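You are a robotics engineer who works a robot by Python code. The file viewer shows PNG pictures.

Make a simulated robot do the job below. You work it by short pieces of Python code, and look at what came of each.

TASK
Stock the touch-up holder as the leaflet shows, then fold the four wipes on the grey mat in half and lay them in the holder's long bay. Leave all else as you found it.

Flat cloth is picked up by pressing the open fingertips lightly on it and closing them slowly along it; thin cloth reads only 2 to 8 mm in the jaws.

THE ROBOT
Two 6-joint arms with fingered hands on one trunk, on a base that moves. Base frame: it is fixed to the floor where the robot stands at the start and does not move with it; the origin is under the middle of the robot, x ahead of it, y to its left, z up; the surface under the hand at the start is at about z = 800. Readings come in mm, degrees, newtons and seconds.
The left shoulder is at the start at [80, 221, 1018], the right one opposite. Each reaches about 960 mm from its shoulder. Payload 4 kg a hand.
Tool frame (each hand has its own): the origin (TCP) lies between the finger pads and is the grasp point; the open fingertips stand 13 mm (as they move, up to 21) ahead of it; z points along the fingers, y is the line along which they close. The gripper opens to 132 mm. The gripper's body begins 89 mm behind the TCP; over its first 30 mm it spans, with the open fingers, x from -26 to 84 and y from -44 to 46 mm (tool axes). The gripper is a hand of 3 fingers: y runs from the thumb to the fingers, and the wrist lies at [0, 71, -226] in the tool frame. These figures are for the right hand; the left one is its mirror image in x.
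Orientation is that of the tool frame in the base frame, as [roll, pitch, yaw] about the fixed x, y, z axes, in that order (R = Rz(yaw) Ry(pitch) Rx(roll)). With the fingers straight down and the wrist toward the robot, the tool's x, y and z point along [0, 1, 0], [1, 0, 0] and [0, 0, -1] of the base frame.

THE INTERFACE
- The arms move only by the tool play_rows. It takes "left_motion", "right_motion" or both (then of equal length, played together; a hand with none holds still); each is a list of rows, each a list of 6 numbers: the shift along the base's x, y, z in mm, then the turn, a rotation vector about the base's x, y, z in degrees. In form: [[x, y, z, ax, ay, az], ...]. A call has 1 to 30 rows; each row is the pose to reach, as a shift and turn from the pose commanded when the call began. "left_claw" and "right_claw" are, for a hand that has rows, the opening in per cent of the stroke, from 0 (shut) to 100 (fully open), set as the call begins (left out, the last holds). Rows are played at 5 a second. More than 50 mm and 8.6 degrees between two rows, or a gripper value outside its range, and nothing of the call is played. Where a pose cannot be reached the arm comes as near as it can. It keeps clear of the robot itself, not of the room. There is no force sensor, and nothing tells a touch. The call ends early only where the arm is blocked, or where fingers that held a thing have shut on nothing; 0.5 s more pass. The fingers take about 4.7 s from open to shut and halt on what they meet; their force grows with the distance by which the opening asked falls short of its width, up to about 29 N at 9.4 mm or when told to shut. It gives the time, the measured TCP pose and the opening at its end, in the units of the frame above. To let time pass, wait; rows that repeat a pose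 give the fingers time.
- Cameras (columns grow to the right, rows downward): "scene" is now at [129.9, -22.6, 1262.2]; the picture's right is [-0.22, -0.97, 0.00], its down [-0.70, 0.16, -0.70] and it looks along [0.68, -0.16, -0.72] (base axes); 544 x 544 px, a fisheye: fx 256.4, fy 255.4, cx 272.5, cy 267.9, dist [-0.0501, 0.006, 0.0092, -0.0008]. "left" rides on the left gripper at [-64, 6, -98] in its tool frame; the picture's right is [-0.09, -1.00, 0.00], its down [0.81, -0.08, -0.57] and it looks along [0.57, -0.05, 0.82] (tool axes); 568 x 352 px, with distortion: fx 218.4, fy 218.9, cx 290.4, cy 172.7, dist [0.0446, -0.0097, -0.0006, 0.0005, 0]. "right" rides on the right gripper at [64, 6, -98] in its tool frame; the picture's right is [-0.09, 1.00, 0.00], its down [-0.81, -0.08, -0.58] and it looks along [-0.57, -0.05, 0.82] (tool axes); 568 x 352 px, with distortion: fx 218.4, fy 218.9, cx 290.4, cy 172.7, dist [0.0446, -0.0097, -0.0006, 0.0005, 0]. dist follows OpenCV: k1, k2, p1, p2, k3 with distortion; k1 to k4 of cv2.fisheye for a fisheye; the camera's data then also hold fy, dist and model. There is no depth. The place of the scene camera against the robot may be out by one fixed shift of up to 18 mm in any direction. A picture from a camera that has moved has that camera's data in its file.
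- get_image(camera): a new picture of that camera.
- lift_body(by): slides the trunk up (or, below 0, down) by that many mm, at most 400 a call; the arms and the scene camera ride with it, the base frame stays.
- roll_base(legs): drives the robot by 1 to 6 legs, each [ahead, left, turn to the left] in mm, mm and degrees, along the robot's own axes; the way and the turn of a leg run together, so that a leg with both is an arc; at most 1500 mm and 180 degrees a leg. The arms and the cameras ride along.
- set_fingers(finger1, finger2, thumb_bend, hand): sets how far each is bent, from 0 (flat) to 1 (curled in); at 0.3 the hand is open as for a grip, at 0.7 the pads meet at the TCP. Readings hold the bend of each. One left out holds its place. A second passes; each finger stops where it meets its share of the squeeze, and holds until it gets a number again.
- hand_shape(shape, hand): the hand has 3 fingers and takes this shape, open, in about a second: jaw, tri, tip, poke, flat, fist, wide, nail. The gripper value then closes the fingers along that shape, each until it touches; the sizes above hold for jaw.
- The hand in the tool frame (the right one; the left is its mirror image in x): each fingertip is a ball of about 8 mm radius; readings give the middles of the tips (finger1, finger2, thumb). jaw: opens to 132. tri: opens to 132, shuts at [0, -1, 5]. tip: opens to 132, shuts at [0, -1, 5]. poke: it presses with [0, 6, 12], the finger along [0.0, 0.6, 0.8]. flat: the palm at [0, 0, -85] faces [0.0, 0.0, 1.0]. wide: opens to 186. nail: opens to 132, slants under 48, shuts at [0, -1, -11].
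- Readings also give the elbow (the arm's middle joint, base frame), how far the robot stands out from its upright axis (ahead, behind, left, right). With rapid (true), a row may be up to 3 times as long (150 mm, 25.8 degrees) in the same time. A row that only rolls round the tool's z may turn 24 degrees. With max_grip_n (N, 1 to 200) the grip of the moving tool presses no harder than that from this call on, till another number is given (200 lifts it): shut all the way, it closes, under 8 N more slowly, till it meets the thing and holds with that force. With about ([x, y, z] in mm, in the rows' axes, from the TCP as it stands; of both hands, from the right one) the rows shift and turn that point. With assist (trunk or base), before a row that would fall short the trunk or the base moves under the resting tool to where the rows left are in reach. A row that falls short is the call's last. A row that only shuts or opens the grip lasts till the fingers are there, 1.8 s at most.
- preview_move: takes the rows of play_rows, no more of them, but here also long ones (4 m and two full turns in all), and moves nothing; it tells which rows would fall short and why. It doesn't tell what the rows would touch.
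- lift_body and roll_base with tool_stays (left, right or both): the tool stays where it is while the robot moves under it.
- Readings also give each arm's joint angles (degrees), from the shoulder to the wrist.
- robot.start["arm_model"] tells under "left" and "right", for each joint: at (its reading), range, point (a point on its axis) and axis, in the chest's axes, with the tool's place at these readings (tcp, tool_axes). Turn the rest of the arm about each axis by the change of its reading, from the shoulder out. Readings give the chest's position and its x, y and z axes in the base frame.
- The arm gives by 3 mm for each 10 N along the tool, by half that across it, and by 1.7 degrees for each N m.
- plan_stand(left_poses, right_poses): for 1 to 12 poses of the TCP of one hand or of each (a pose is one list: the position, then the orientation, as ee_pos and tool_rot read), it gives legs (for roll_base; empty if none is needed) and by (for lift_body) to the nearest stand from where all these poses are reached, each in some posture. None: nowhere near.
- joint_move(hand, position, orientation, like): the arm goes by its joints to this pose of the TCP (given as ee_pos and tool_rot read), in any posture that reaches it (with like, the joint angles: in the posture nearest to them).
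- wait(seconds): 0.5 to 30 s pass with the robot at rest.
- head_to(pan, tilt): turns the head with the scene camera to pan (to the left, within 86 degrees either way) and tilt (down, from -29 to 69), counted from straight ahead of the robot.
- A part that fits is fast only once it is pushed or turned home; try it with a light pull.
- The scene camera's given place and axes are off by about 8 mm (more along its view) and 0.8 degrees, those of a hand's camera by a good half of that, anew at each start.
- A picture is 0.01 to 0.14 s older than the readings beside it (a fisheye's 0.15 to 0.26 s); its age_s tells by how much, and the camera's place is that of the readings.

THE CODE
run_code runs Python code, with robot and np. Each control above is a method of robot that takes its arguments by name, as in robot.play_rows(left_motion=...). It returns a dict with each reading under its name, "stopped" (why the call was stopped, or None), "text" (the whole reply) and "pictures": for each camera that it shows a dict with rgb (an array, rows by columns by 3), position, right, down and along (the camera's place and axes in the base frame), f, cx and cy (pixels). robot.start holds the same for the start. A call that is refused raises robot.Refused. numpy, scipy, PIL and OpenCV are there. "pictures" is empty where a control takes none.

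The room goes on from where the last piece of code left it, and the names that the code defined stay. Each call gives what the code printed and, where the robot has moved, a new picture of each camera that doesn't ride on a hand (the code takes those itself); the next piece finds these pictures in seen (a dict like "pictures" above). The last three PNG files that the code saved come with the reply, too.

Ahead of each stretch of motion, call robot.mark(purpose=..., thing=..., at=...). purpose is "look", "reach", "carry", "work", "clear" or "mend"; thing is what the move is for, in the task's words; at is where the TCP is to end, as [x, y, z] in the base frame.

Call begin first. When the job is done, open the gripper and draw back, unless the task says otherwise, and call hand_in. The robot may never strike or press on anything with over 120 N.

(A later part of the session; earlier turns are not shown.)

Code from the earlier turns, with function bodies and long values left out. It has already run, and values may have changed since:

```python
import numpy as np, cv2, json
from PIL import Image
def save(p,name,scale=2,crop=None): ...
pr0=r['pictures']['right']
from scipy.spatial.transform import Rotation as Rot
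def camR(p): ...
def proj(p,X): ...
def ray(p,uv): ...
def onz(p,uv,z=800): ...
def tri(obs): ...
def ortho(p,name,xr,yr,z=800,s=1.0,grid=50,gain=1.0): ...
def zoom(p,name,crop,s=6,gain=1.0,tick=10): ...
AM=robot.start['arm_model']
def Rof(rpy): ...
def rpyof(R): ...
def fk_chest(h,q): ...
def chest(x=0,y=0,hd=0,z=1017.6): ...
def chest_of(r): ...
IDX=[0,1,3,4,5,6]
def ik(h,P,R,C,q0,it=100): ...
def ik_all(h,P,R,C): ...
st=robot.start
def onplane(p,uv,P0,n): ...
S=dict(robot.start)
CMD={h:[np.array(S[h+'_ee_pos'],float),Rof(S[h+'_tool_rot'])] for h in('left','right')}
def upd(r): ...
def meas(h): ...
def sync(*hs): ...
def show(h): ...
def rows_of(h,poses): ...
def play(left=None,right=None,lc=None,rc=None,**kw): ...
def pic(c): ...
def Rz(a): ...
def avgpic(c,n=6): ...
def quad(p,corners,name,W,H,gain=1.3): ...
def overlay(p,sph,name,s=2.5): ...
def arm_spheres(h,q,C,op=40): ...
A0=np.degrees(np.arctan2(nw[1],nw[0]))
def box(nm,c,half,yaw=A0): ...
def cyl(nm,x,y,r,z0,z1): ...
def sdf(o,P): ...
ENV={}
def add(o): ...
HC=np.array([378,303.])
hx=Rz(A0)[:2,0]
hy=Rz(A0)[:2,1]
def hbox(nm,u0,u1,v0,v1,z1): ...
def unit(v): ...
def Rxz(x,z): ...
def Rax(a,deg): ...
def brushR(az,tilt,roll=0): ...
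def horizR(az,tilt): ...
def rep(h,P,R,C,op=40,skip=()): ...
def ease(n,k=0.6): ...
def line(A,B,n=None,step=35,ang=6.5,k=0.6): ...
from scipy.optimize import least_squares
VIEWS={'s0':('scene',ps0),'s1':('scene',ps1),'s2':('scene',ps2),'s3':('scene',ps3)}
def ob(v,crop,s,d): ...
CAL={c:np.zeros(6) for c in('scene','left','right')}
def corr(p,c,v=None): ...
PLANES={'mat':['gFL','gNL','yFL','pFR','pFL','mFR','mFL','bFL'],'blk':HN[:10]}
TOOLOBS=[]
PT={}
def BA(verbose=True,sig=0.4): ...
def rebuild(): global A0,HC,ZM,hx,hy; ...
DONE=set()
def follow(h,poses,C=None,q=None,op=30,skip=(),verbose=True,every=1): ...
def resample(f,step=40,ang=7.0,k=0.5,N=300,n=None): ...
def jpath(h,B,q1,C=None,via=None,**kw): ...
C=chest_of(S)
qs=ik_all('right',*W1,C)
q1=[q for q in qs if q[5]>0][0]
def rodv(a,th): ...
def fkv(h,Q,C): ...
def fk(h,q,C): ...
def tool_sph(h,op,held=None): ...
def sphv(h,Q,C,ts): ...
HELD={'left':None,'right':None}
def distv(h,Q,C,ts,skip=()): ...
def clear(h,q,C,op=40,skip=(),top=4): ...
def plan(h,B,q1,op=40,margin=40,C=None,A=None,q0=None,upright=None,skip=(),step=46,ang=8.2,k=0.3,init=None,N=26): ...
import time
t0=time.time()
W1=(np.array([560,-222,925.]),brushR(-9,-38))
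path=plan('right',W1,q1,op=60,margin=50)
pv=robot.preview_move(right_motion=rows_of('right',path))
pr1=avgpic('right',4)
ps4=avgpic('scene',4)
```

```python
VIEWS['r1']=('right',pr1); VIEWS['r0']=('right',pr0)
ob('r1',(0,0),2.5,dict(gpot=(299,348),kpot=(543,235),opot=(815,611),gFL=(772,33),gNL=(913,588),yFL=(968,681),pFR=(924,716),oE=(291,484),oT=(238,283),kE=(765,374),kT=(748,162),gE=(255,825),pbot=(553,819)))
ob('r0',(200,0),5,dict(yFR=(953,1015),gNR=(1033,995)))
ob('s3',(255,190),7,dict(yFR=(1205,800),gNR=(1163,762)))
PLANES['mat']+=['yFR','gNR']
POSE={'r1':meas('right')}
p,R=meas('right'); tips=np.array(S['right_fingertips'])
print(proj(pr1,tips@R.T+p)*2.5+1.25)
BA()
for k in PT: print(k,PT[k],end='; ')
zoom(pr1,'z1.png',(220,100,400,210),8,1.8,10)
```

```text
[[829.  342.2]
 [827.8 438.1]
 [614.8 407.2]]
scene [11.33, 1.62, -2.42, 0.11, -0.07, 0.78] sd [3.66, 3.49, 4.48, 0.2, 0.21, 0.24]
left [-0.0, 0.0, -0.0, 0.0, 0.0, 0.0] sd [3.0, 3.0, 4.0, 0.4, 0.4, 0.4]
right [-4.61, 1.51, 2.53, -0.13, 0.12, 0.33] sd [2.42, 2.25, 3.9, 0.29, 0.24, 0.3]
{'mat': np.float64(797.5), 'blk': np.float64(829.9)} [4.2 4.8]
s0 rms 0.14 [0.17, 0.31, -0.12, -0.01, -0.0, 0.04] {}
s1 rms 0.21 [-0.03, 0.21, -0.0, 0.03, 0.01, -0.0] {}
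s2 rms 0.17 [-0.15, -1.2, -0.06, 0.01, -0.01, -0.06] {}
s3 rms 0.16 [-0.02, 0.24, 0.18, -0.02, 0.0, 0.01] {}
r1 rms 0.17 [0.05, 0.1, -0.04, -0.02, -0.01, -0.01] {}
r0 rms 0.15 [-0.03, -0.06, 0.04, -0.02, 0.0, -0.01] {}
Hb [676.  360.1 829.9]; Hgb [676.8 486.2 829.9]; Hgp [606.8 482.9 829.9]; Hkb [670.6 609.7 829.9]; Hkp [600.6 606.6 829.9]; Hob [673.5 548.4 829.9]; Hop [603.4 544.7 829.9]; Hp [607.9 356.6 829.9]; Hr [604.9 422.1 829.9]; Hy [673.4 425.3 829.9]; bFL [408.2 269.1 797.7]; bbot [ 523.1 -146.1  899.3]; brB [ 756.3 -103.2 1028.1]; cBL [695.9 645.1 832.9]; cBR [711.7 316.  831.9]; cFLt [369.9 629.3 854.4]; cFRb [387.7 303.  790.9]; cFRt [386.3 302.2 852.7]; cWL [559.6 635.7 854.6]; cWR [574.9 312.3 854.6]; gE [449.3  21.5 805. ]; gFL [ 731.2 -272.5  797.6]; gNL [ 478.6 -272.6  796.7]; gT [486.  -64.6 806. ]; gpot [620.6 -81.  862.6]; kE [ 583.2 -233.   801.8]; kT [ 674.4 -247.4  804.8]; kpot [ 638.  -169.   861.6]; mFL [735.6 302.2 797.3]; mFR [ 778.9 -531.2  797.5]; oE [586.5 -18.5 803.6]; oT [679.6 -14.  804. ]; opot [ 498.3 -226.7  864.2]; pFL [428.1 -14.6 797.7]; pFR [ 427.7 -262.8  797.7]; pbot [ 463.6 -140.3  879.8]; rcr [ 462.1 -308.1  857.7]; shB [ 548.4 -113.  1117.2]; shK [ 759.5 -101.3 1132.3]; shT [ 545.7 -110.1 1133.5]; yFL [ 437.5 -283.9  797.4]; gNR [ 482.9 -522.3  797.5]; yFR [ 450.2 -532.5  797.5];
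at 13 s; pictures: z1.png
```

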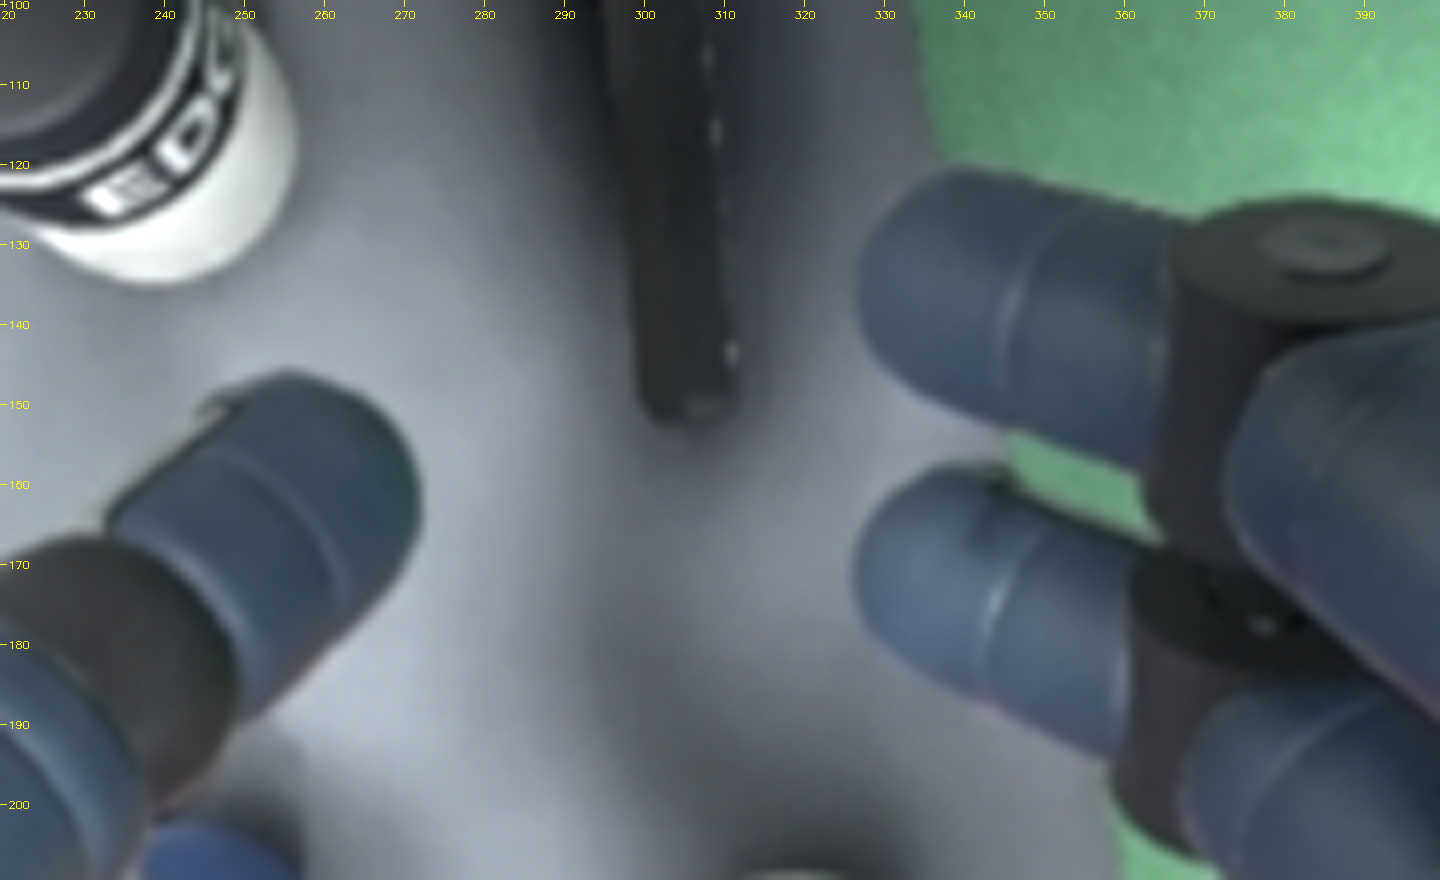

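```python
a=zoom(pr0,None,(140,140,200,200),10,2.2,10); b=zoom(pr0,None,(405,100,485,200),6,2.2,10)
Image.fromarray(np.concatenate([a,b],1)).save('z1.png')
def hc(p,c='right'): return corr(p,CAL[c])
def in_tool(p,pose,uv,axis,val,c='right'):
    q=hc(p,c); o=(q['position']-pose[0])@pose[1]; r=ray(q,uv)@pose[1]
    t=(val-o[axis])/r[:,axis]; return o+r*t[:,None]
print(in_tool(pr1,POSE['r1'],[[385,130],[459,172],[494,180],[405,133]],0,21.5))
print(in_tool(pr1,POSE['r1'],[[160,219],[129,231]],0,10))
print(in_tool(pr1,POSE['r1'],[[341.5,135.8]],0,12),in_tool(pr1,POSE['r1'],[[340,171.5]],0,-12),in_tool(pr1,POSE['r1'],[[257.6,162.5]],0,0))
c4=hc(ps4,'scene')
print(in_tool(ps4,POSE['r1'],[[372.5,290.5],[370.3,243.5],[370,263]],1,6,'scene'))
```

```text
[[ 21.5  35.2 -16.5]
 [ 21.5  44.4 -46.4]
 [ 21.5  50.1 -50.8]
 [ 21.5  41.  -20.6]]
[[ 10.  -47.2 -44.6]
 [ 10.  -55.1 -48.9]]
[[12.  22.1  0.9]] [[-12.   22.9   4.7]] [[  0.  -21.7   2.4]]
[[ -47.3    6.  -101.4]
 [  82.7    6.  -119.1]
 [  30.3    6.  -101.4]]
at 13 s; pictures: z1.png
```

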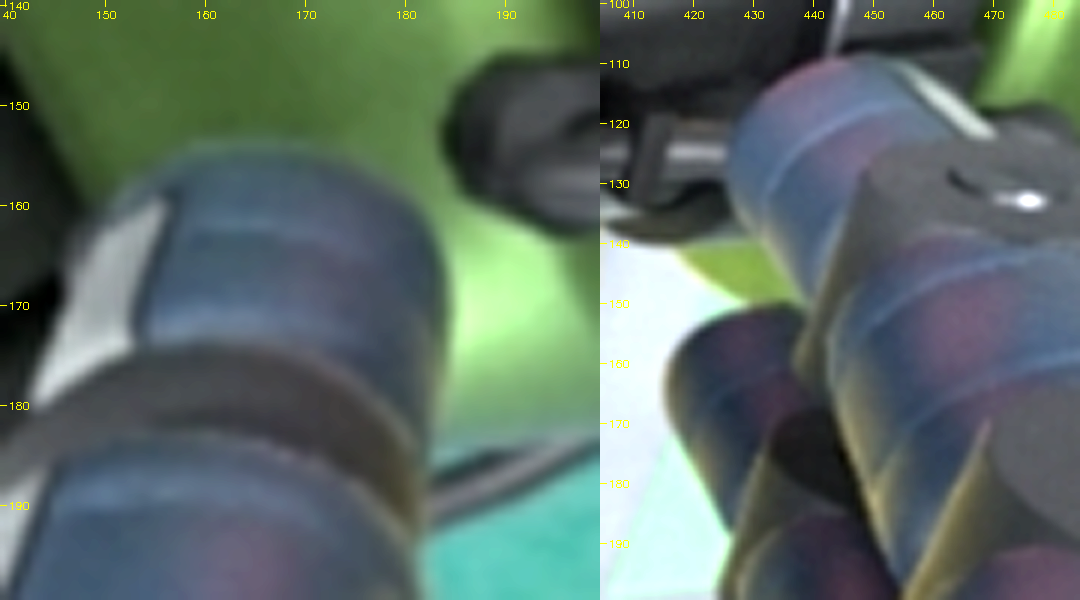

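```python
p,R=POSE['r1']
for t,uv in(((12,22.4,4.8),(341.5,135.8)),((-12,22.4,4.8),(340,171.5)),((0,-24,4),(257.6,162.5))): TOOLOBS.append(('right',pr1,p+R@np.array(t),np.array(uv),2.0))
p,R=np.array(st['right_ee_pos']),Rof(st['right_tool_rot'])
for t,uv in(((12,74,5),(443.5,124.5)),((-12,74,5),(430.8,163.7)),((0,-75,4),(168,168))): TOOLOBS.append(('right',pr0,p+R@np.array(t),np.array(uv),2.0))
BA(); rebuild()
for k in ('kE','kT','oE','oT','gE','gT','kpot','gpot','Hkb'): print(k,PT[k],end='; ')
def tool_sph(h,op,held=None):
    sg=1 if h=='right' else -1; L=[]
    def cap(a,b,r,nm):
        a=np.array(a,float)*[sg,1,1];b=np.array(b,float)*[sg,1,1]
        for t in np.linspace(0,1,max(2,int(np.linalg.norm(b-a)/max(r*.9,8))+1)): L.append((a+(b-a)*t,r,nm))
    cap((0,71,-226),(0,26,-172),33,'wrist2');cap((0,26,-172),(0,8,-148),32,'hand');cap((0,-18,-115),(0,20,-115),28,'palm');cap((68,3,-105),(68,9,-105),16,'cam')
    cap((-37,-4,-112),(-37,14,-112),12,'lug')
    for x,s,nm in((12,1,'f1'),(-12,1,'f2'),(0,-1,'thumb')):
        a=(x,s*(op/2+8),5);b=(x,s*(23+.39*op),-16.5);c=(x,s*(38+.25*op),-46)
        cap(a,b,8.5,nm);cap(b,c,10.5,nm);cap(c,(x,s*32,-95),11.5,nm)
    if held is not None:
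        a,b,r=held
        for t in np.linspace(0,1,8): L.append((np.array(a)+(np.array(b)-a)*t,r,'held'))
    return np.array([l[0] for l in L]),np.array([l[1] for l in L],float),[l[2] for l in L]
d=PT['kT']-PT['kE']; azk=np.degrees(np.arctan2(d[1],d[0])); bk=Rz(azk)[:,0]; print('az',azk)
C=chest_of(S)
for al in(60,66,72):
  for tl in(5,8):
    G=PT['kE']+bk*al; G[2]=ZM+14; print(al,tl,G); rep('right',G,brushR(azk,tl),C,24,('tips',))
for by in(186,260,320):
  for az in(10,20,30,45):
    print(by,az); rep('right',PT['Hkb']+[0,0,54]-horizR(az,7)[:,2]*6,horizR(az,7),chest(-10,by,0,1257),12)
```

```text
scene [10.57, -1.59, -6.0, 0.11, -0.06, 0.81] sd [2.71, 2.61, 2.88, 0.2, 0.19, 0.22]
left [-0.0, 0.0, -0.0, 0.0, 0.0, -0.0] sd [3.0, 3.0, 4.0, 0.4, 0.4, 0.4]
right [-5.57, 1.28, -2.38, -0.25, 0.14, 0.36] sd [0.79, 0.76, 1.07, 0.27, 0.2, 0.26]
{'mat': np.float64(802.4), 'blk': np.float64(834.8)} [1.8 2.9]
s0 rms 0.14 [0.16, 0.32, -0.13, -0.01, -0.0, 0.04] {}
s1 rms 0.22 [-0.05, 0.23, 0.0, 0.03, 0.01, -0.0] {}
s2 rms 0.17 [-0.14, -1.18, -0.03, 0.01, -0.02, -0.06] {}
s3 rms 0.16 [0.01, 0.2, 0.17, -0.02, 0.0, 0.01] {}
r1 rms 0.17 [0.06, 0.17, -0.11, -0.0, -0.02, -0.01] {}
r0 rms 0.20 [-0.05, -0.13, 0.1, -0.04, -0.0, -0.02] {}
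tool [[-1.3, -1.8], [-1.3, -0.1], [-0.8, -0.9], [1.7, -0.1], [0.9, 0.6], [1.1, 1.8]]
wall yaw 2.9281724523795285 holder yaw 1.633562839872148 mat z 802.3832862993091
kE [ 582.8 -232.2  806.6]; kT [ 674.  -246.6  809.6]; oE [586.3 -17.7 808.5]; oT [679.3 -13.3 808.8]; gE [449.   22.4 810.1]; gT [485.8 -63.9 810.9]; kpot [ 637.8 -168.3  866.4]; gpot [620.4 -80.3 867.4]; Hkb [670.7 610.3 834.8]; az -8.993896635048506
60 5 [ 642.1 -241.6  816.4]
   [  26.   47.   51. -140.  111.  -95.] [(3, 'kpot', 'thumb'), (28, 'shelf', 'wrist'), (31, 'wall', 'cam'), (90, 'pbot', 'elbow')]
   [  26.   47.   51.   40. -111.   85.] [(2, 'kpot', 'thumb'), (28, 'shelf', 'wrist'), (31, 'wall', 'cam'), (89, 'pbot', 'elbow')]
60 8 [ 642.1 -241.6  816.4]
   [  25.   50.   45. -141.  111.  -94.] [(4, 'kpot', 'thumb'), (26, 'wall', 'cam'), (30, 'shelf', 'wrist'), (92, 'gpot', 'thumb')]
   [  25.   50.   45.   39. -111.   86.] [(4, 'kpot', 'thumb'), (26, 'wall', 'cam'), (30, 'shelf', 'wrist'), (92, 'gpot', 'thumb')]
66 5 [ 648.  -242.5  816.4]
   [  25.   49.   48. -141.  110.  -95.] [(6, 'kpot', 'thumb'), (25, 'wall', 'cam'), (28, 'shelf', 'wrist'), (93, 'bbot', 'elbow')]
   [  25.   49.   48.   39. -110.   85.] [(6, 'kpot', 'thumb'), (25, 'wall', 'cam'), (28, 'shelf', 'wrist'), (93, 'bbot', 'elbow')]
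66 8 [ 648.  -242.5  816.4]
   [  25.   52.   42.   38. -109.   85.] [(8, 'kpot', 'thumb'), (20, 'wall', 'cam'), (30, 'shelf', 'wrist'), (93, 'mat', 'cam')]
   [  25.   52.   42. -142.  109.  -95.] [(8, 'kpot', 'thumb'), (20, 'wall', 'cam'), (30, 'shelf', 'wrist'), (93, 'mat', 'cam')]
72 5 [ 654.  -243.5  816.4]
   [  25.   50.   45.   39. -108.   84.] [(11, 'kpot', 'thumb'), (19, 'wall', 'cam'), (28, 'shelf', 'wrist'), (96, 'bbot', 'elbow')]
   [  25.   50.   45. -141.  108.  -96.] [(11, 'kpot', 'thumb'), (19, 'wall', 'cam'), (28, 'shelf', 'wrist'), (96, 'bbot', 'elbow')]
72 8 [ 654.  -243.5  816.4]
   [  25.   54.   38. -142.  108.  -96.] [(12, 'kpot', 'thumb'), (14, 'wall', 'cam'), (30, 'shelf', 'wrist'), (93, 'mat', 'cam')]
   [  25.   54.   38.   38. -108.   84.] [(12, 'kpot', 'thumb'), (14, 'wall', 'cam'), (30, 'shelf', 'wrist'), (93, 'mat', 'cam')]
186 10
   none
186 20
   none
186 30
   none
186 45
   none
260 10
   [-50.  39.  45.  21.   0.  74.] [(22, 'hblock', 'lug'), (22, 'hleft', 'palm'), (32, 'hfront', 'fore'), (39, 'wall', 'f1')]
   [-50.  39.  45.   0.   1.  95.] [(21, 'hblock', 'lug'), (21, 'hleft', 'palm'), (32, 'hfront', 'fore'), (38, 'wall', 'f1')]
   [-50.  39.  45. 160.  -1. -65.] [(21, 'hblock', 'lug'), (22, 'hleft', 'palm'), (32, 'hfront', 'fore'), (38, 'wall', 'f1')]
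   [-50.  39.  45. -23.   1. 118.] [(21, 'hblock', 'lug'), (22, 'hleft', 'palm'), (32, 'hfront', 'fore'), (38, 'wall', 'f1')]
   [-50.  39.  45. 164.  -1. -70.] [(21, 'hblock', 'lug'), (22, 'hleft', 'palm'), (32, 'hfront', 'fore'), (38, 'wall', 'f1')]
   [-50.  39.  45. -39.   0. 134.] [(22, 'hblock', 'lug'), (22, 'hleft', 'palm'), (32, 'hfront', 'fore'), (38, 'wall', 'f1')]
   [-50.  39.  45.  -7.   1. 102.] [(21, 'hblock', 'lug'), (21, 'hleft', 'palm'), (32, 'hfront', 'fore'), (38, 'wall', 'f1')]
   [-50.  39.  45.  32.   0.  62.] [(22, 'hblock', 'lug'), (22, 'hleft', 'palm'), (33, 'hfront', 'fore'), (39, 'wall', 'f1')]
   [-50.  39.  46. -73.   0. 167.] [(22, 'hblock', 'lug'), (22, 'hleft', 'palm'), (32, 'hfront', 'fore'), (39, 'wall', 'f1')]
   [-50.  39.  45. -16.   1. 110.] [(21, 'hblock', 'lug'), (22, 'hleft', 'palm'), (32, 'hfront', 'fore'), (38, 'wall', 'f1')]
260 20
   [-46.  36.  50.  83. -14.  11.] [(20, 'hblock', 'lug'), (30, 'hfront', 'fore'), (34, 'hleft', 'thumb'), (36, 'wall', 'f1')]
   [ -46.   36.   50.  -97.   14. -169.] [(20, 'hblock', 'lug'), (30, 'hfront', 'fore'), (34, 'hleft', 'thumb'), (36, 'wall', 'f1')]
260 30
   [-42.  36.  51.  85. -28.   7.] [(20, 'hblock', 'lug'), (31, 'hfront', 'fore'), (33, 'hright', 'fore'), (34, 'wall', 'f1')]
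260 45
   [-36.  40.  43.  89. -49.   0.] [(20, 'hblock', 'lug'), (31, 'wall', 'f1'), (38, 'hright', 'fore'), (46, 'hfront', 'elbow')]
320 10
   [-46.  29.  62.  32.  -8.  63.] [(19, 'hfront', 'fore'), (21, 'hblock', 'lug'), (22, 'hleft', 'palm'), (38, 'wall', 'f1')]
   [ -46.   29.   62. -148.    8. -117.] [(19, 'hfront', 'fore'), (21, 'hblock', 'lug'), (22, 'hleft', 'palm'), (38, 'wall', 'f1')]
320 20
   [-42.  27.  65.  67. -20.  27.] [(17, 'hfront', 'fore'), (20, 'hblock', 'lug'), (34, 'hleft', 'thumb'), (36, 'wall', 'f1')]
   [ -42.   27.   65. -113.   20. -153.] [(16, 'hfront', 'fore'), (20, 'hblock', 'lug'), (34, 'hleft', 'thumb'), (36, 'wall', 'f1')]
320 30
   [-37.  28.  64.  77. -34.  16.] [(17, 'hfront', 'fore'), (20, 'hblock', 'lug'), (22, 'hright', 'fore'), (34, 'wall', 'f1')]
   [ -37.   28.   64. -103.   34. -164.] [(17, 'hfront', 'fore'), (20, 'hblock', 'lug'), (22, 'hright', 'fore'), (34, 'wall', 'f1')]
320 45
   [-31.  32.  57.  84. -54.   8.] [(20, 'hblock', 'lug'), (21, 'hfront', 'elbow'), (21, 'hright', 'elbow'), (31, 'wall', 'f1')]
at 13 s; pictures: none, as the robot has not moved
```

```python
from scipy.interpolate import CubicSpline
from scipy.spatial.transform import RotationSpline
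def spline(wps,step=35,ang=6.5,k=0.5,n=None):
    d=[0]
    for (a,Ra),(b,Rb) in zip(wps[:-1],wps[1:]): d.append(d[-1]+max(np.linalg.norm(np.array(b)-a)/step,np.degrees(Rot.from_matrix(Rb@Ra.T).magnitude())/ang,1e-3))
    d=np.array(d)/d[-1]
    cs=CubicSpline(d,[w_[0] for w_ in wps],bc_type='natural')
    R0=wps[0][1]; rv=CubicSpline(d,[Rot.from_matrix(w_[1]@R0.T).as_rotvec() for w_ in wps],bc_type='natural')
    return resample(lambda s:(cs(s),Rot.from_rotvec(rv(s)).as_matrix()@R0),step=step,ang=ang,k=k,N=100,n=n)
G=PT['kE']+bk*72; G[2]=ZM+14
W2=(G+[-3,-1,20],brushR(azk,1,5))
path=spline([CMD['right'],(np.array([622,-241,878.]),brushR(azk,-19,6)),W2],step=28,ang=6)
follow('right',path,op=26,skip=('tips',))
print(robot.preview_move(right_motion=rows_of('right',path))['text'])
```

```text
0 [ 570. -225.  918.] [  34.   17.  113. -125.  107. -100.] e0.0 dq4 [(47, 'bbot', 'thumb'), (50, 'opot', 'f2'), (54, 'bbot2', 'thumb')]
1 [ 583. -230.  909.] [  33.   21.  107. -125.  108.  -98.] e0.0 dq6 [(50, 'kpot', 'thumb'), (54, 'bbot', 'thumb'), (56, 'opot', 'f2')]
2 [ 599. -235.  897.] [  33.   24.  100. -125.  109.  -97.] e0.0 dq7 [(37, 'kpot', 'thumb'), (41, 'shelf', 'wrist'), (64, 'bbot', 'thumb')]
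3 [ 615. -239.  884.] [  32.   29.   91. -126.  110.  -96.] e0.0 dq9 [(9, 'shelf', 'wrist'), (28, 'kpot', 'thumb'), (77, 'opot', 'f2')]
4 [ 628. -242.  872.] [  31.   33.   82. -127.  111.  -95.] e0.0 dq9 [(-12, 'shelf', 'wrist'), (23, 'kpot', 'thumb'), (87, 'wall', 'cam')]
5 [ 637. -244.  860.] [  30.   38.   74. -129.  111.  -95.] e0.0 dq9 [(-6, 'shelf', 'wrist'), (17, 'kpot', 'thumb'), (67, 'wall', 'cam')]
6 [ 644. -244.  850.] [  29.   41.   66. -131.  112.  -95.] e0.0 dq8 [(1, 'shelf', 'wrist'), (16, 'kpot', 'thumb'), (51, 'wall', 'cam')]
7 [ 648. -245.  842.] [  28.   45.   58. -133.  111.  -95.] e0.0 dq7 [(7, 'shelf', 'wrist'), (15, 'kpot', 'thumb'), (39, 'wall', 'cam')]
8 [ 651. -244.  836.] [  28.   47.   53. -135.  111.  -95.] e0.0 dq6 [(12, 'shelf', 'wrist'), (15, 'kpot', 'thumb'), (31, 'wall', 'cam')]
every row is in reach
right fingertips at the last pose, as now bent (base frame): [[659.0, -268.0, 830.0], [636.0, -265.0, 830.0], [655.0, -220.0, 835.0]]
at 13 s; pictures: scene
```

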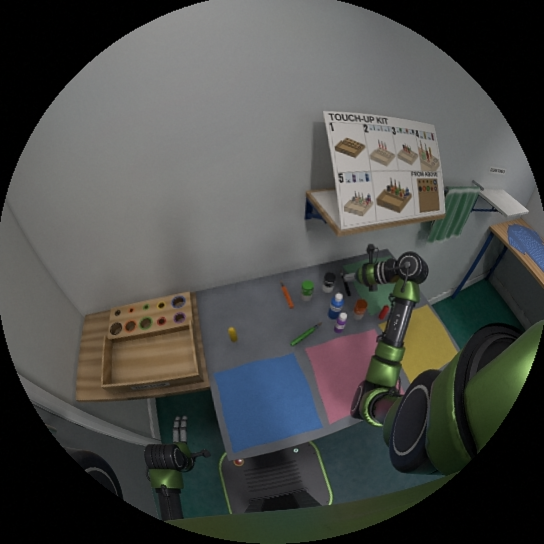

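```python
def sphv(h,Q,C,ts):
    p,R,pts,axs=fkv(h,Q,C); P=[];r=[];nm=[]
    def cap(a,b,rr,n,name):
        for t in np.linspace(0,1,n): P.append(a+(b-a)*t);r.append(rr);nm.append(name)
    cap(pts[:,1],pts[:,2],58,2,'upper');cap(pts[:,2],pts[:,3],45,6,'upper');cap(pts[:,3]-25*axs[:,3],pts[:,3]+25*axs[:,3],52,2,'elbow')
    cap(pts[:,3],pts[:,4],50,3,'elbow');cap(pts[:,4],pts[:,5],38,8,'fore');cap(pts[:,5]-30*axs[:,5],pts[:,5]+30*axs[:,5],37,3,'wrist')
    P=np.stack(P,1); T=np.einsum('nij,mj->nmi',R,ts[0])+p[:,None]
    return np.concatenate([P,T],1),np.r_[r,ts[1]],nm+ts[2],p,R
W2=(G+[-4,-1,14],brushR(azk,0,7))
path=spline([CMD['right'],(np.array([605,-241,872.]),brushR(azk,-31,11)),(np.array([635,-246,845.]),brushR(azk,-16,14)),W2],step=28,ang=6)
follow('right',path,op=26,skip=('tips',))
print(robot.preview_move(right_motion=rows_of('right',path))['text'])
```

```text
0 [ 568. -226.  916.] [  35.   16.  113. -124.  106. -101.] e0.0 dq4 [(45, 'bbot', 'thumb'), (47, 'opot', 'f2'), (52, 'bbot2', 'thumb')]
1 [ 578. -230.  903.] [  35.   17.  108. -122.  105. -102.] e0.0 dq5 [(46, 'bbot', 'thumb'), (48, 'opot', 'f2'), (50, 'kpot', 'thumb')]
2 [ 591. -236.  887.] [  36.   19.  102. -120.  104. -102.] e0.0 dq6 [(38, 'kpot', 'thumb'), (52, 'bbot', 'thumb'), (53, 'opot', 'f2')]
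3 [ 606. -241.  871.] [  36.   23.   94. -119.  103. -102.] e0.0 dq8 [(30, 'kpot', 'thumb'), (60, 'shelf', 'wrist'), (62, 'opot', 'f2')]
4 [ 619. -245.  858.] [  35.   27.   86. -119.  105. -101.] e0.0 dq8 [(24, 'kpot', 'thumb'), (41, 'shelf', 'wrist'), (64, 'opot', 'lug')]
5 [ 629. -246.  850.] [  34.   32.   78. -120.  106. -100.] e0.0 dq8 [(20, 'kpot', 'thumb'), (26, 'shelf', 'wrist'), (71, 'opot', 'lug')]
6 [ 637. -246.  843.] [  33.   36.   71. -122.  108.  -99.] e0.0 dq7 [(19, 'kpot', 'thumb'), (21, 'shelf', 'wrist'), (78, 'wall', 'cam')]
7 [ 642. -246.  838.] [  32.   40.   65. -125.  109.  -98.] e0.0 dq6 [(17, 'kpot', 'thumb'), (19, 'shelf', 'wrist'), (62, 'wall', 'cam')]
8 [ 646. -245.  835.] [  30.   43.   60. -128.  110.  -97.] e0.0 dq5 [(16, 'kpot', 'thumb'), (18, 'shelf', 'wrist'), (50, 'wall', 'cam')]
9 [ 648. -245.  832.] [  29.   45.   56. -131.  110.  -97.] e0.0 dq4 [(15, 'kpot', 'thumb'), (17, 'shelf', 'wrist'), (41, 'wall', 'cam')]
10 [ 650. -244.  830.] [  28.   47.   52. -133.  110.  -97.] e0.0 dq3 [(14, 'kpot', 'thumb'), (17, 'shelf', 'wrist'), (34, 'wall', 'cam')]
every row is in reach
right fingertips at the last pose, as now bent (base frame): [[658.0, -268.0, 823.0], [635.0, -264.0, 823.0], [654.0, -220.0, 830.0]]
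at 13 s; pictures: scene
```

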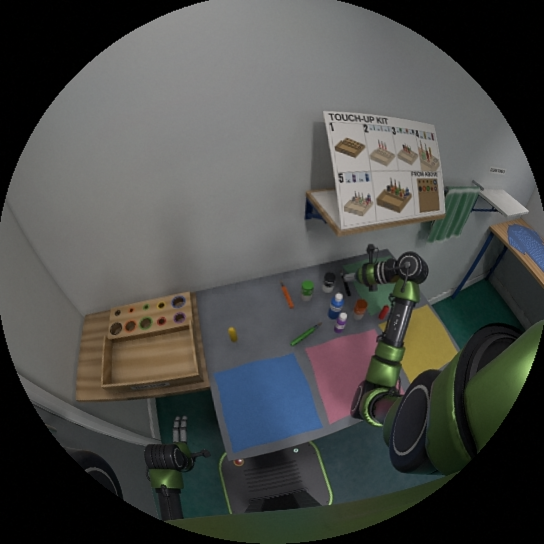

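```python
r=play(right=path,rc=19); show('right'); print(S['right_fingertips'],S['right_bend'])
pr2=avgpic('right',4); ps5=avgpic('scene',4); POSE['r2']=meas('right')
zoom(pr2,'z1.png',(0,0,568,352),2.5,1.3,20)
zoom(ps5,'z2.png',(280,200,450,400),6,1.6,10)
```

```text
right t 16.0 pos [ 649.6 -244.1  831.3] rot [-173.1, 0.1, -9.2] open 25.9 | err [-0.4  0.4  0.9] [-0.1  0.1 -0.2] q [28.3, 46.3, 0.0, 53.8, -132.4, 110.9, -95.8] chest [-8.0, 185.8, 1257.4]
[[12.0, 21.3, 5.4], [-11.4, 20.4, 6.9], [-0.1, -22.1, 3.6]] [0.62, 0.62, 0.62]
at 16 s; pictures: scene, z1.png, z2.png
```

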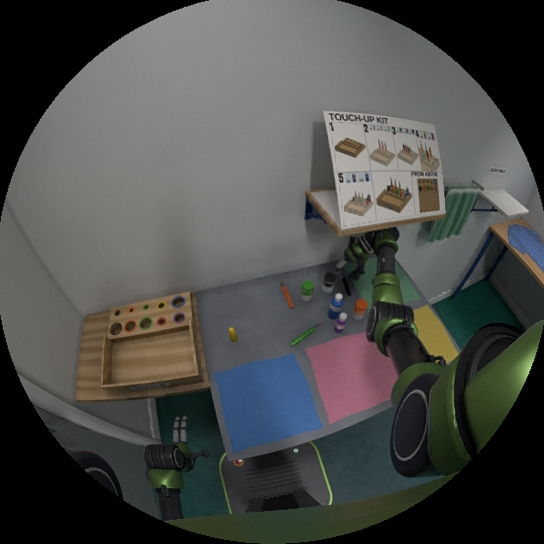

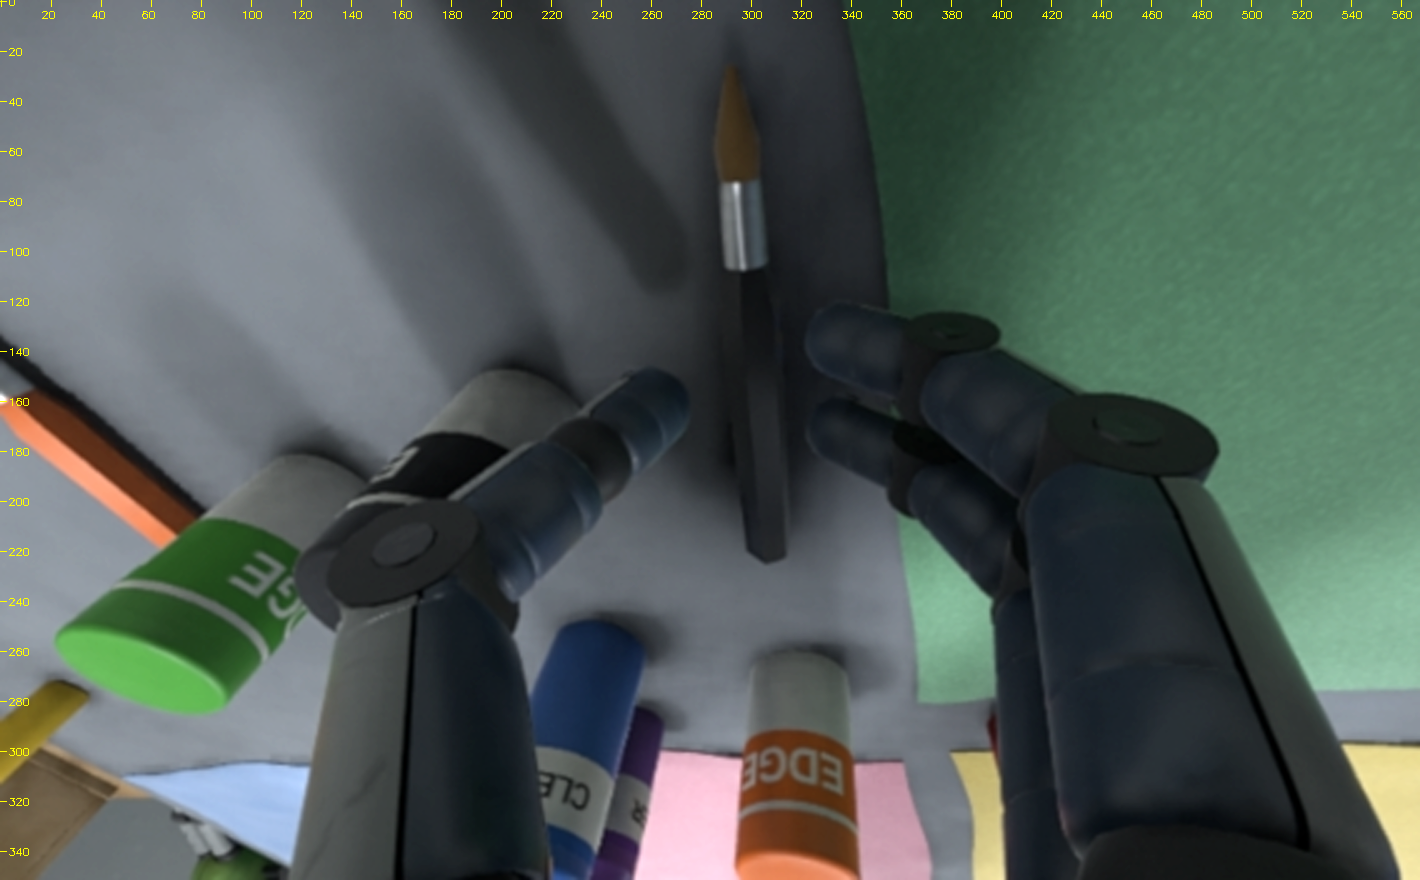

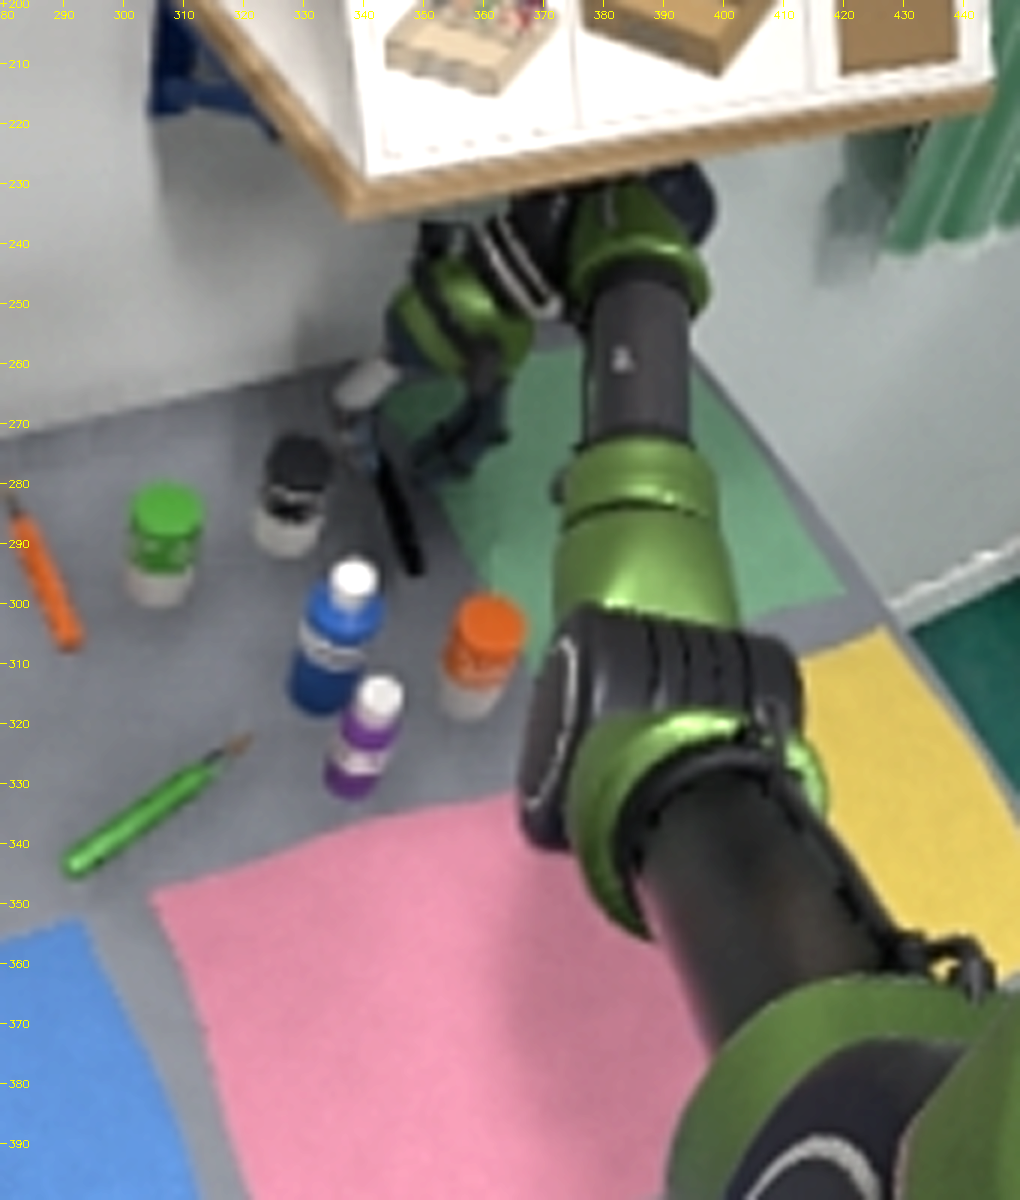

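```python
VIEWS['r2']=('right',pr2)
ob('r2',(0,0),2.5,dict(gNL=(918,701),yFL=(950,753),pFR=(904,762),gpot=(140,672),kTip=(731,63),kFer=(740,182)))
ob('r1',(0,0),2.5,dict(kTip=(743,80),kFer=(745,120)))
BA(); rebuild()
for k in ('kE','kT','kTip','kFer','kpot','gpot','Hkb'): print(k,PT[k],end='; ')
a=zoom(pr2,None,(265,15,345,235),5,2.6,10); b=zoom(pr1,None,(270,25,330,160),8,2.6,10)
im=np.zeros((1100,900,3),np.uint8); im[:,:400]=a; im[:1080,410:890]=b; Image.fromarray(im).save('z1.png')
```

```text
scene [10.37, -1.58, -6.01, 0.11, -0.05, 0.79] sd [2.62, 2.5, 2.62, 0.19, 0.18, 0.19]
left [-0.0, 0.0, 0.0, -0.0, -0.0, -0.0] sd [3.0, 3.0, 4.0, 0.4, 0.4, 0.4]
right [-5.48, 1.38, -1.95, -0.16, 0.14, 0.37] sd [0.72, 0.74, 0.95, 0.24, 0.18, 0.22]
{'mat': np.float64(802.1), 'blk': np.float64(834.4)} [1.3 2.7]
s0 rms 0.14 [0.17, 0.31, -0.12, -0.01, -0.0, 0.04] {}
s1 rms 0.22 [-0.05, 0.19, 0.0, 0.03, 0.01, -0.01] {}
s2 rms 0.17 [-0.14, -1.13, -0.05, 0.01, -0.01, -0.06] {}
s3 rms 0.17 [-0.0, 0.24, 0.19, -0.02, 0.0, 0.01] {}
r1 rms 0.22 [0.23, 0.13, 0.07, -0.01, -0.02, -0.01] {}
r0 rms 0.24 [-0.01, -0.17, 0.16, -0.06, -0.01, -0.02] {}
r2 rms 0.15 [-0.2, 0.07, -0.25, 0.01, -0.03, -0.0] {}
tool [[-1.3, -1.8], [-1.3, 0.1], [-1.0, -0.8], [2.1, -0.1], [1.2, 0.7], [0.5, 2.0]]
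wall yaw 2.9570853556351575 holder yaw 1.6609666941913654 mat z 802.0833605234162
kE [ 583.3 -232.4  806.2]; kT [ 674.7 -246.9  809.1]; kTip [ 709.4 -252.9  810. ]; kFer [ 690.5 -250.   812.5]; kpot [ 638.3 -168.4  866. ]; gpot [621.3 -80.1 866.6]; Hkb [670.9 610.7 834.4];
at 16 s; pictures: z1.png
```

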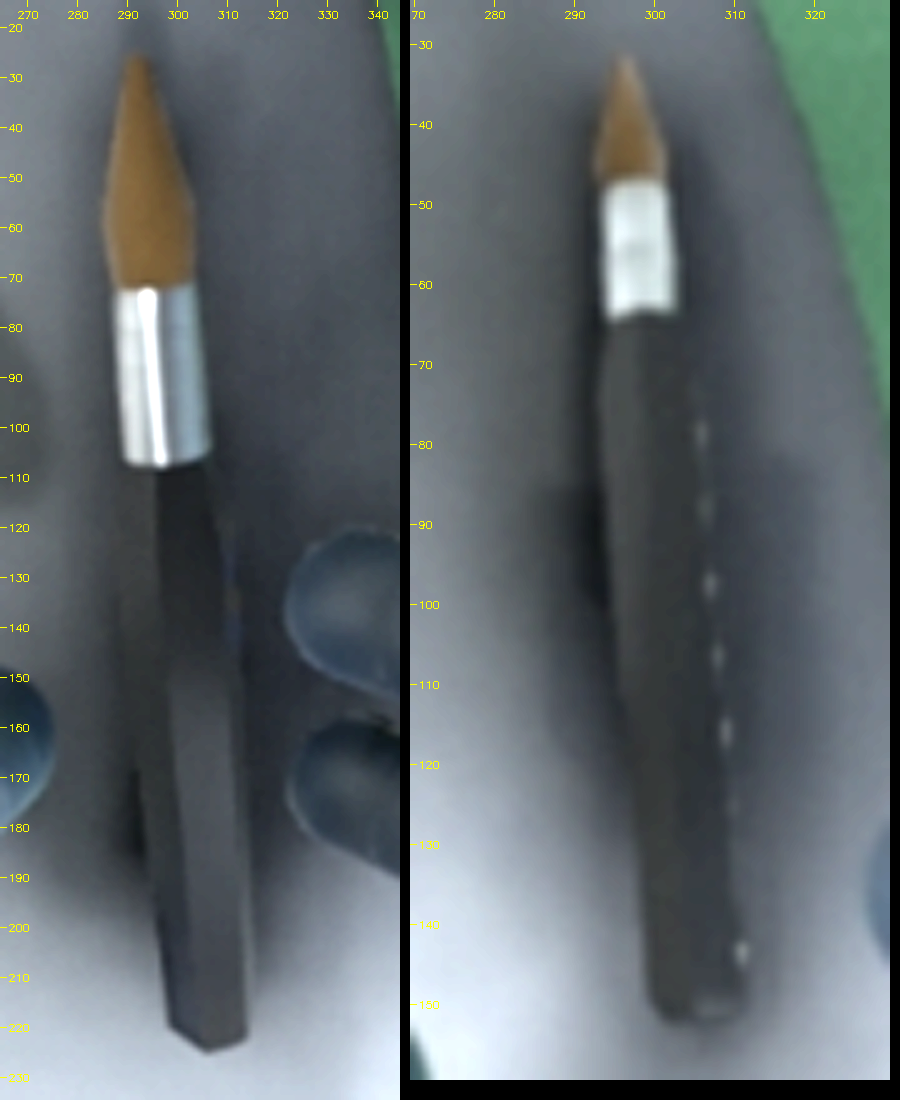

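```python
ax=onz(hc(pr2),[[306,210],[301.8,150],[297.5,105],[292,25]],ZM+6.7); print(ax)
d=ax[3]-ax[0]; azk=np.degrees(np.arctan2(d[1],d[0])); bk=Rz(azk)[:,0]; print(azk)
E=ax[1]+bk*((PT['kE']-ax[1])@bk); G=E+bk*69; G[2]=ZM+12.8
GP=(G+np.array([0.3,-0.4,0]),brushR(azk,6,0)); print(GP[0])
path=line(CMD['right'],GP,n=4); follow('right',path,op=26,skip=('tips',))
r=play(right=path); show('right'); print(S['right_fingertips'])
if not r['stopped']:
    r=play(right=[GP],rc=0,max_grip_n=12); show('right'); print(S['right_fingertips'],S['right_bend']); print(r['text'][:300])
pr3=avgpic('right',4); POSE['r3']=meas('right')
zoom(pr3,'z1.png',(200,0,420,260),4,2.2,10)
```

```text
[[ 592.1 -233.9  808.8]
 [ 644.9 -242.7  808.8]
 [ 673.4 -246.7  808.8]
 [ 709.4 -252.8  808.8]]
-9.15313254282382
[ 651.7 -244.1  814.9]
0 [ 650. -244.  827.] [  28.   47.   52. -134.  110.  -96.] e0.0 dq2 [(13, 'kpot', 'thumb'), (18, 'shelf', 'wrist'), (32, 'wall', 'cam')]
1 [ 651. -244.  823.] [  27.   48.   49. -137.  110.  -96.] e0.0 dq3 [(10, 'kpot', 'thumb'), (20, 'shelf', 'wrist'), (27, 'wall', 'cam')]
2 [ 651. -244.  818.] [  26.   50.   46. -140.  109.  -96.] e0.0 dq3 [(10, 'kpot', 'thumb'), (23, 'wall', 'cam'), (24, 'shelf', 'wrist')]
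3 [ 652. -244.  815.] [  25.   51.   44. -141.  109.  -96.] e0.0 dq2 [(10, 'kpot', 'thumb'), (20, 'wall', 'cam'), (26, 'shelf', 'wrist')]
right t 17.2 pos [ 651.5 -244.1  816.3] rot [180.0, 5.9, -9.2] open 25.9 | err [-0.2  0.   1.4] [-0.  -0.1 -0. ] q [25.4, 50.0, 0.0, 45.7, -140.9, 109.2, -95.3] chest [-8.1, 185.8, 1257.5]
[[12.0, 21.3, 5.4], [-11.4, 20.4, 6.9], [-0.1, -22.1, 3.6]]
right t 18.5 pos [ 651.4 -243.8  816. ] rot [179.9, 5.9, -9.2] open 9.0 | err [-0.3  0.3  1.1] [-0.1 -0.1 -0. ] q [25.4, 50.0, 0.0, 45.8, -141.0, 109.2, -95.4] chest [-8.3, 185.8, 1257.4]
[[11.7, 12.1, 4.7], [-12.1, 12.2, 5.2], [-0.1, -12.8, 4.5]] [0.67, 0.68, 0.67]
t: 18.5
left_ee_pos: [228.8, 406.4, 692.0]
left_tool_rot: [142.7, 0.1, 89.9]
left_opening: 131.8
left_shape: jaw
left_bend: [0.3, 0.3, 0.3]
left_fingertips: [[-12.1, 74.1, 5.5], [11.1, 74.2, 5.1], [0.5, -75.1, 3.6]]
left_joint angles: [0.0, -49.4, 0.0, 134.0, 0.1, -87.1, 0.1]
left_elbow: [-190.0, 40
at 19 s; pictures: scene, z1.png
```

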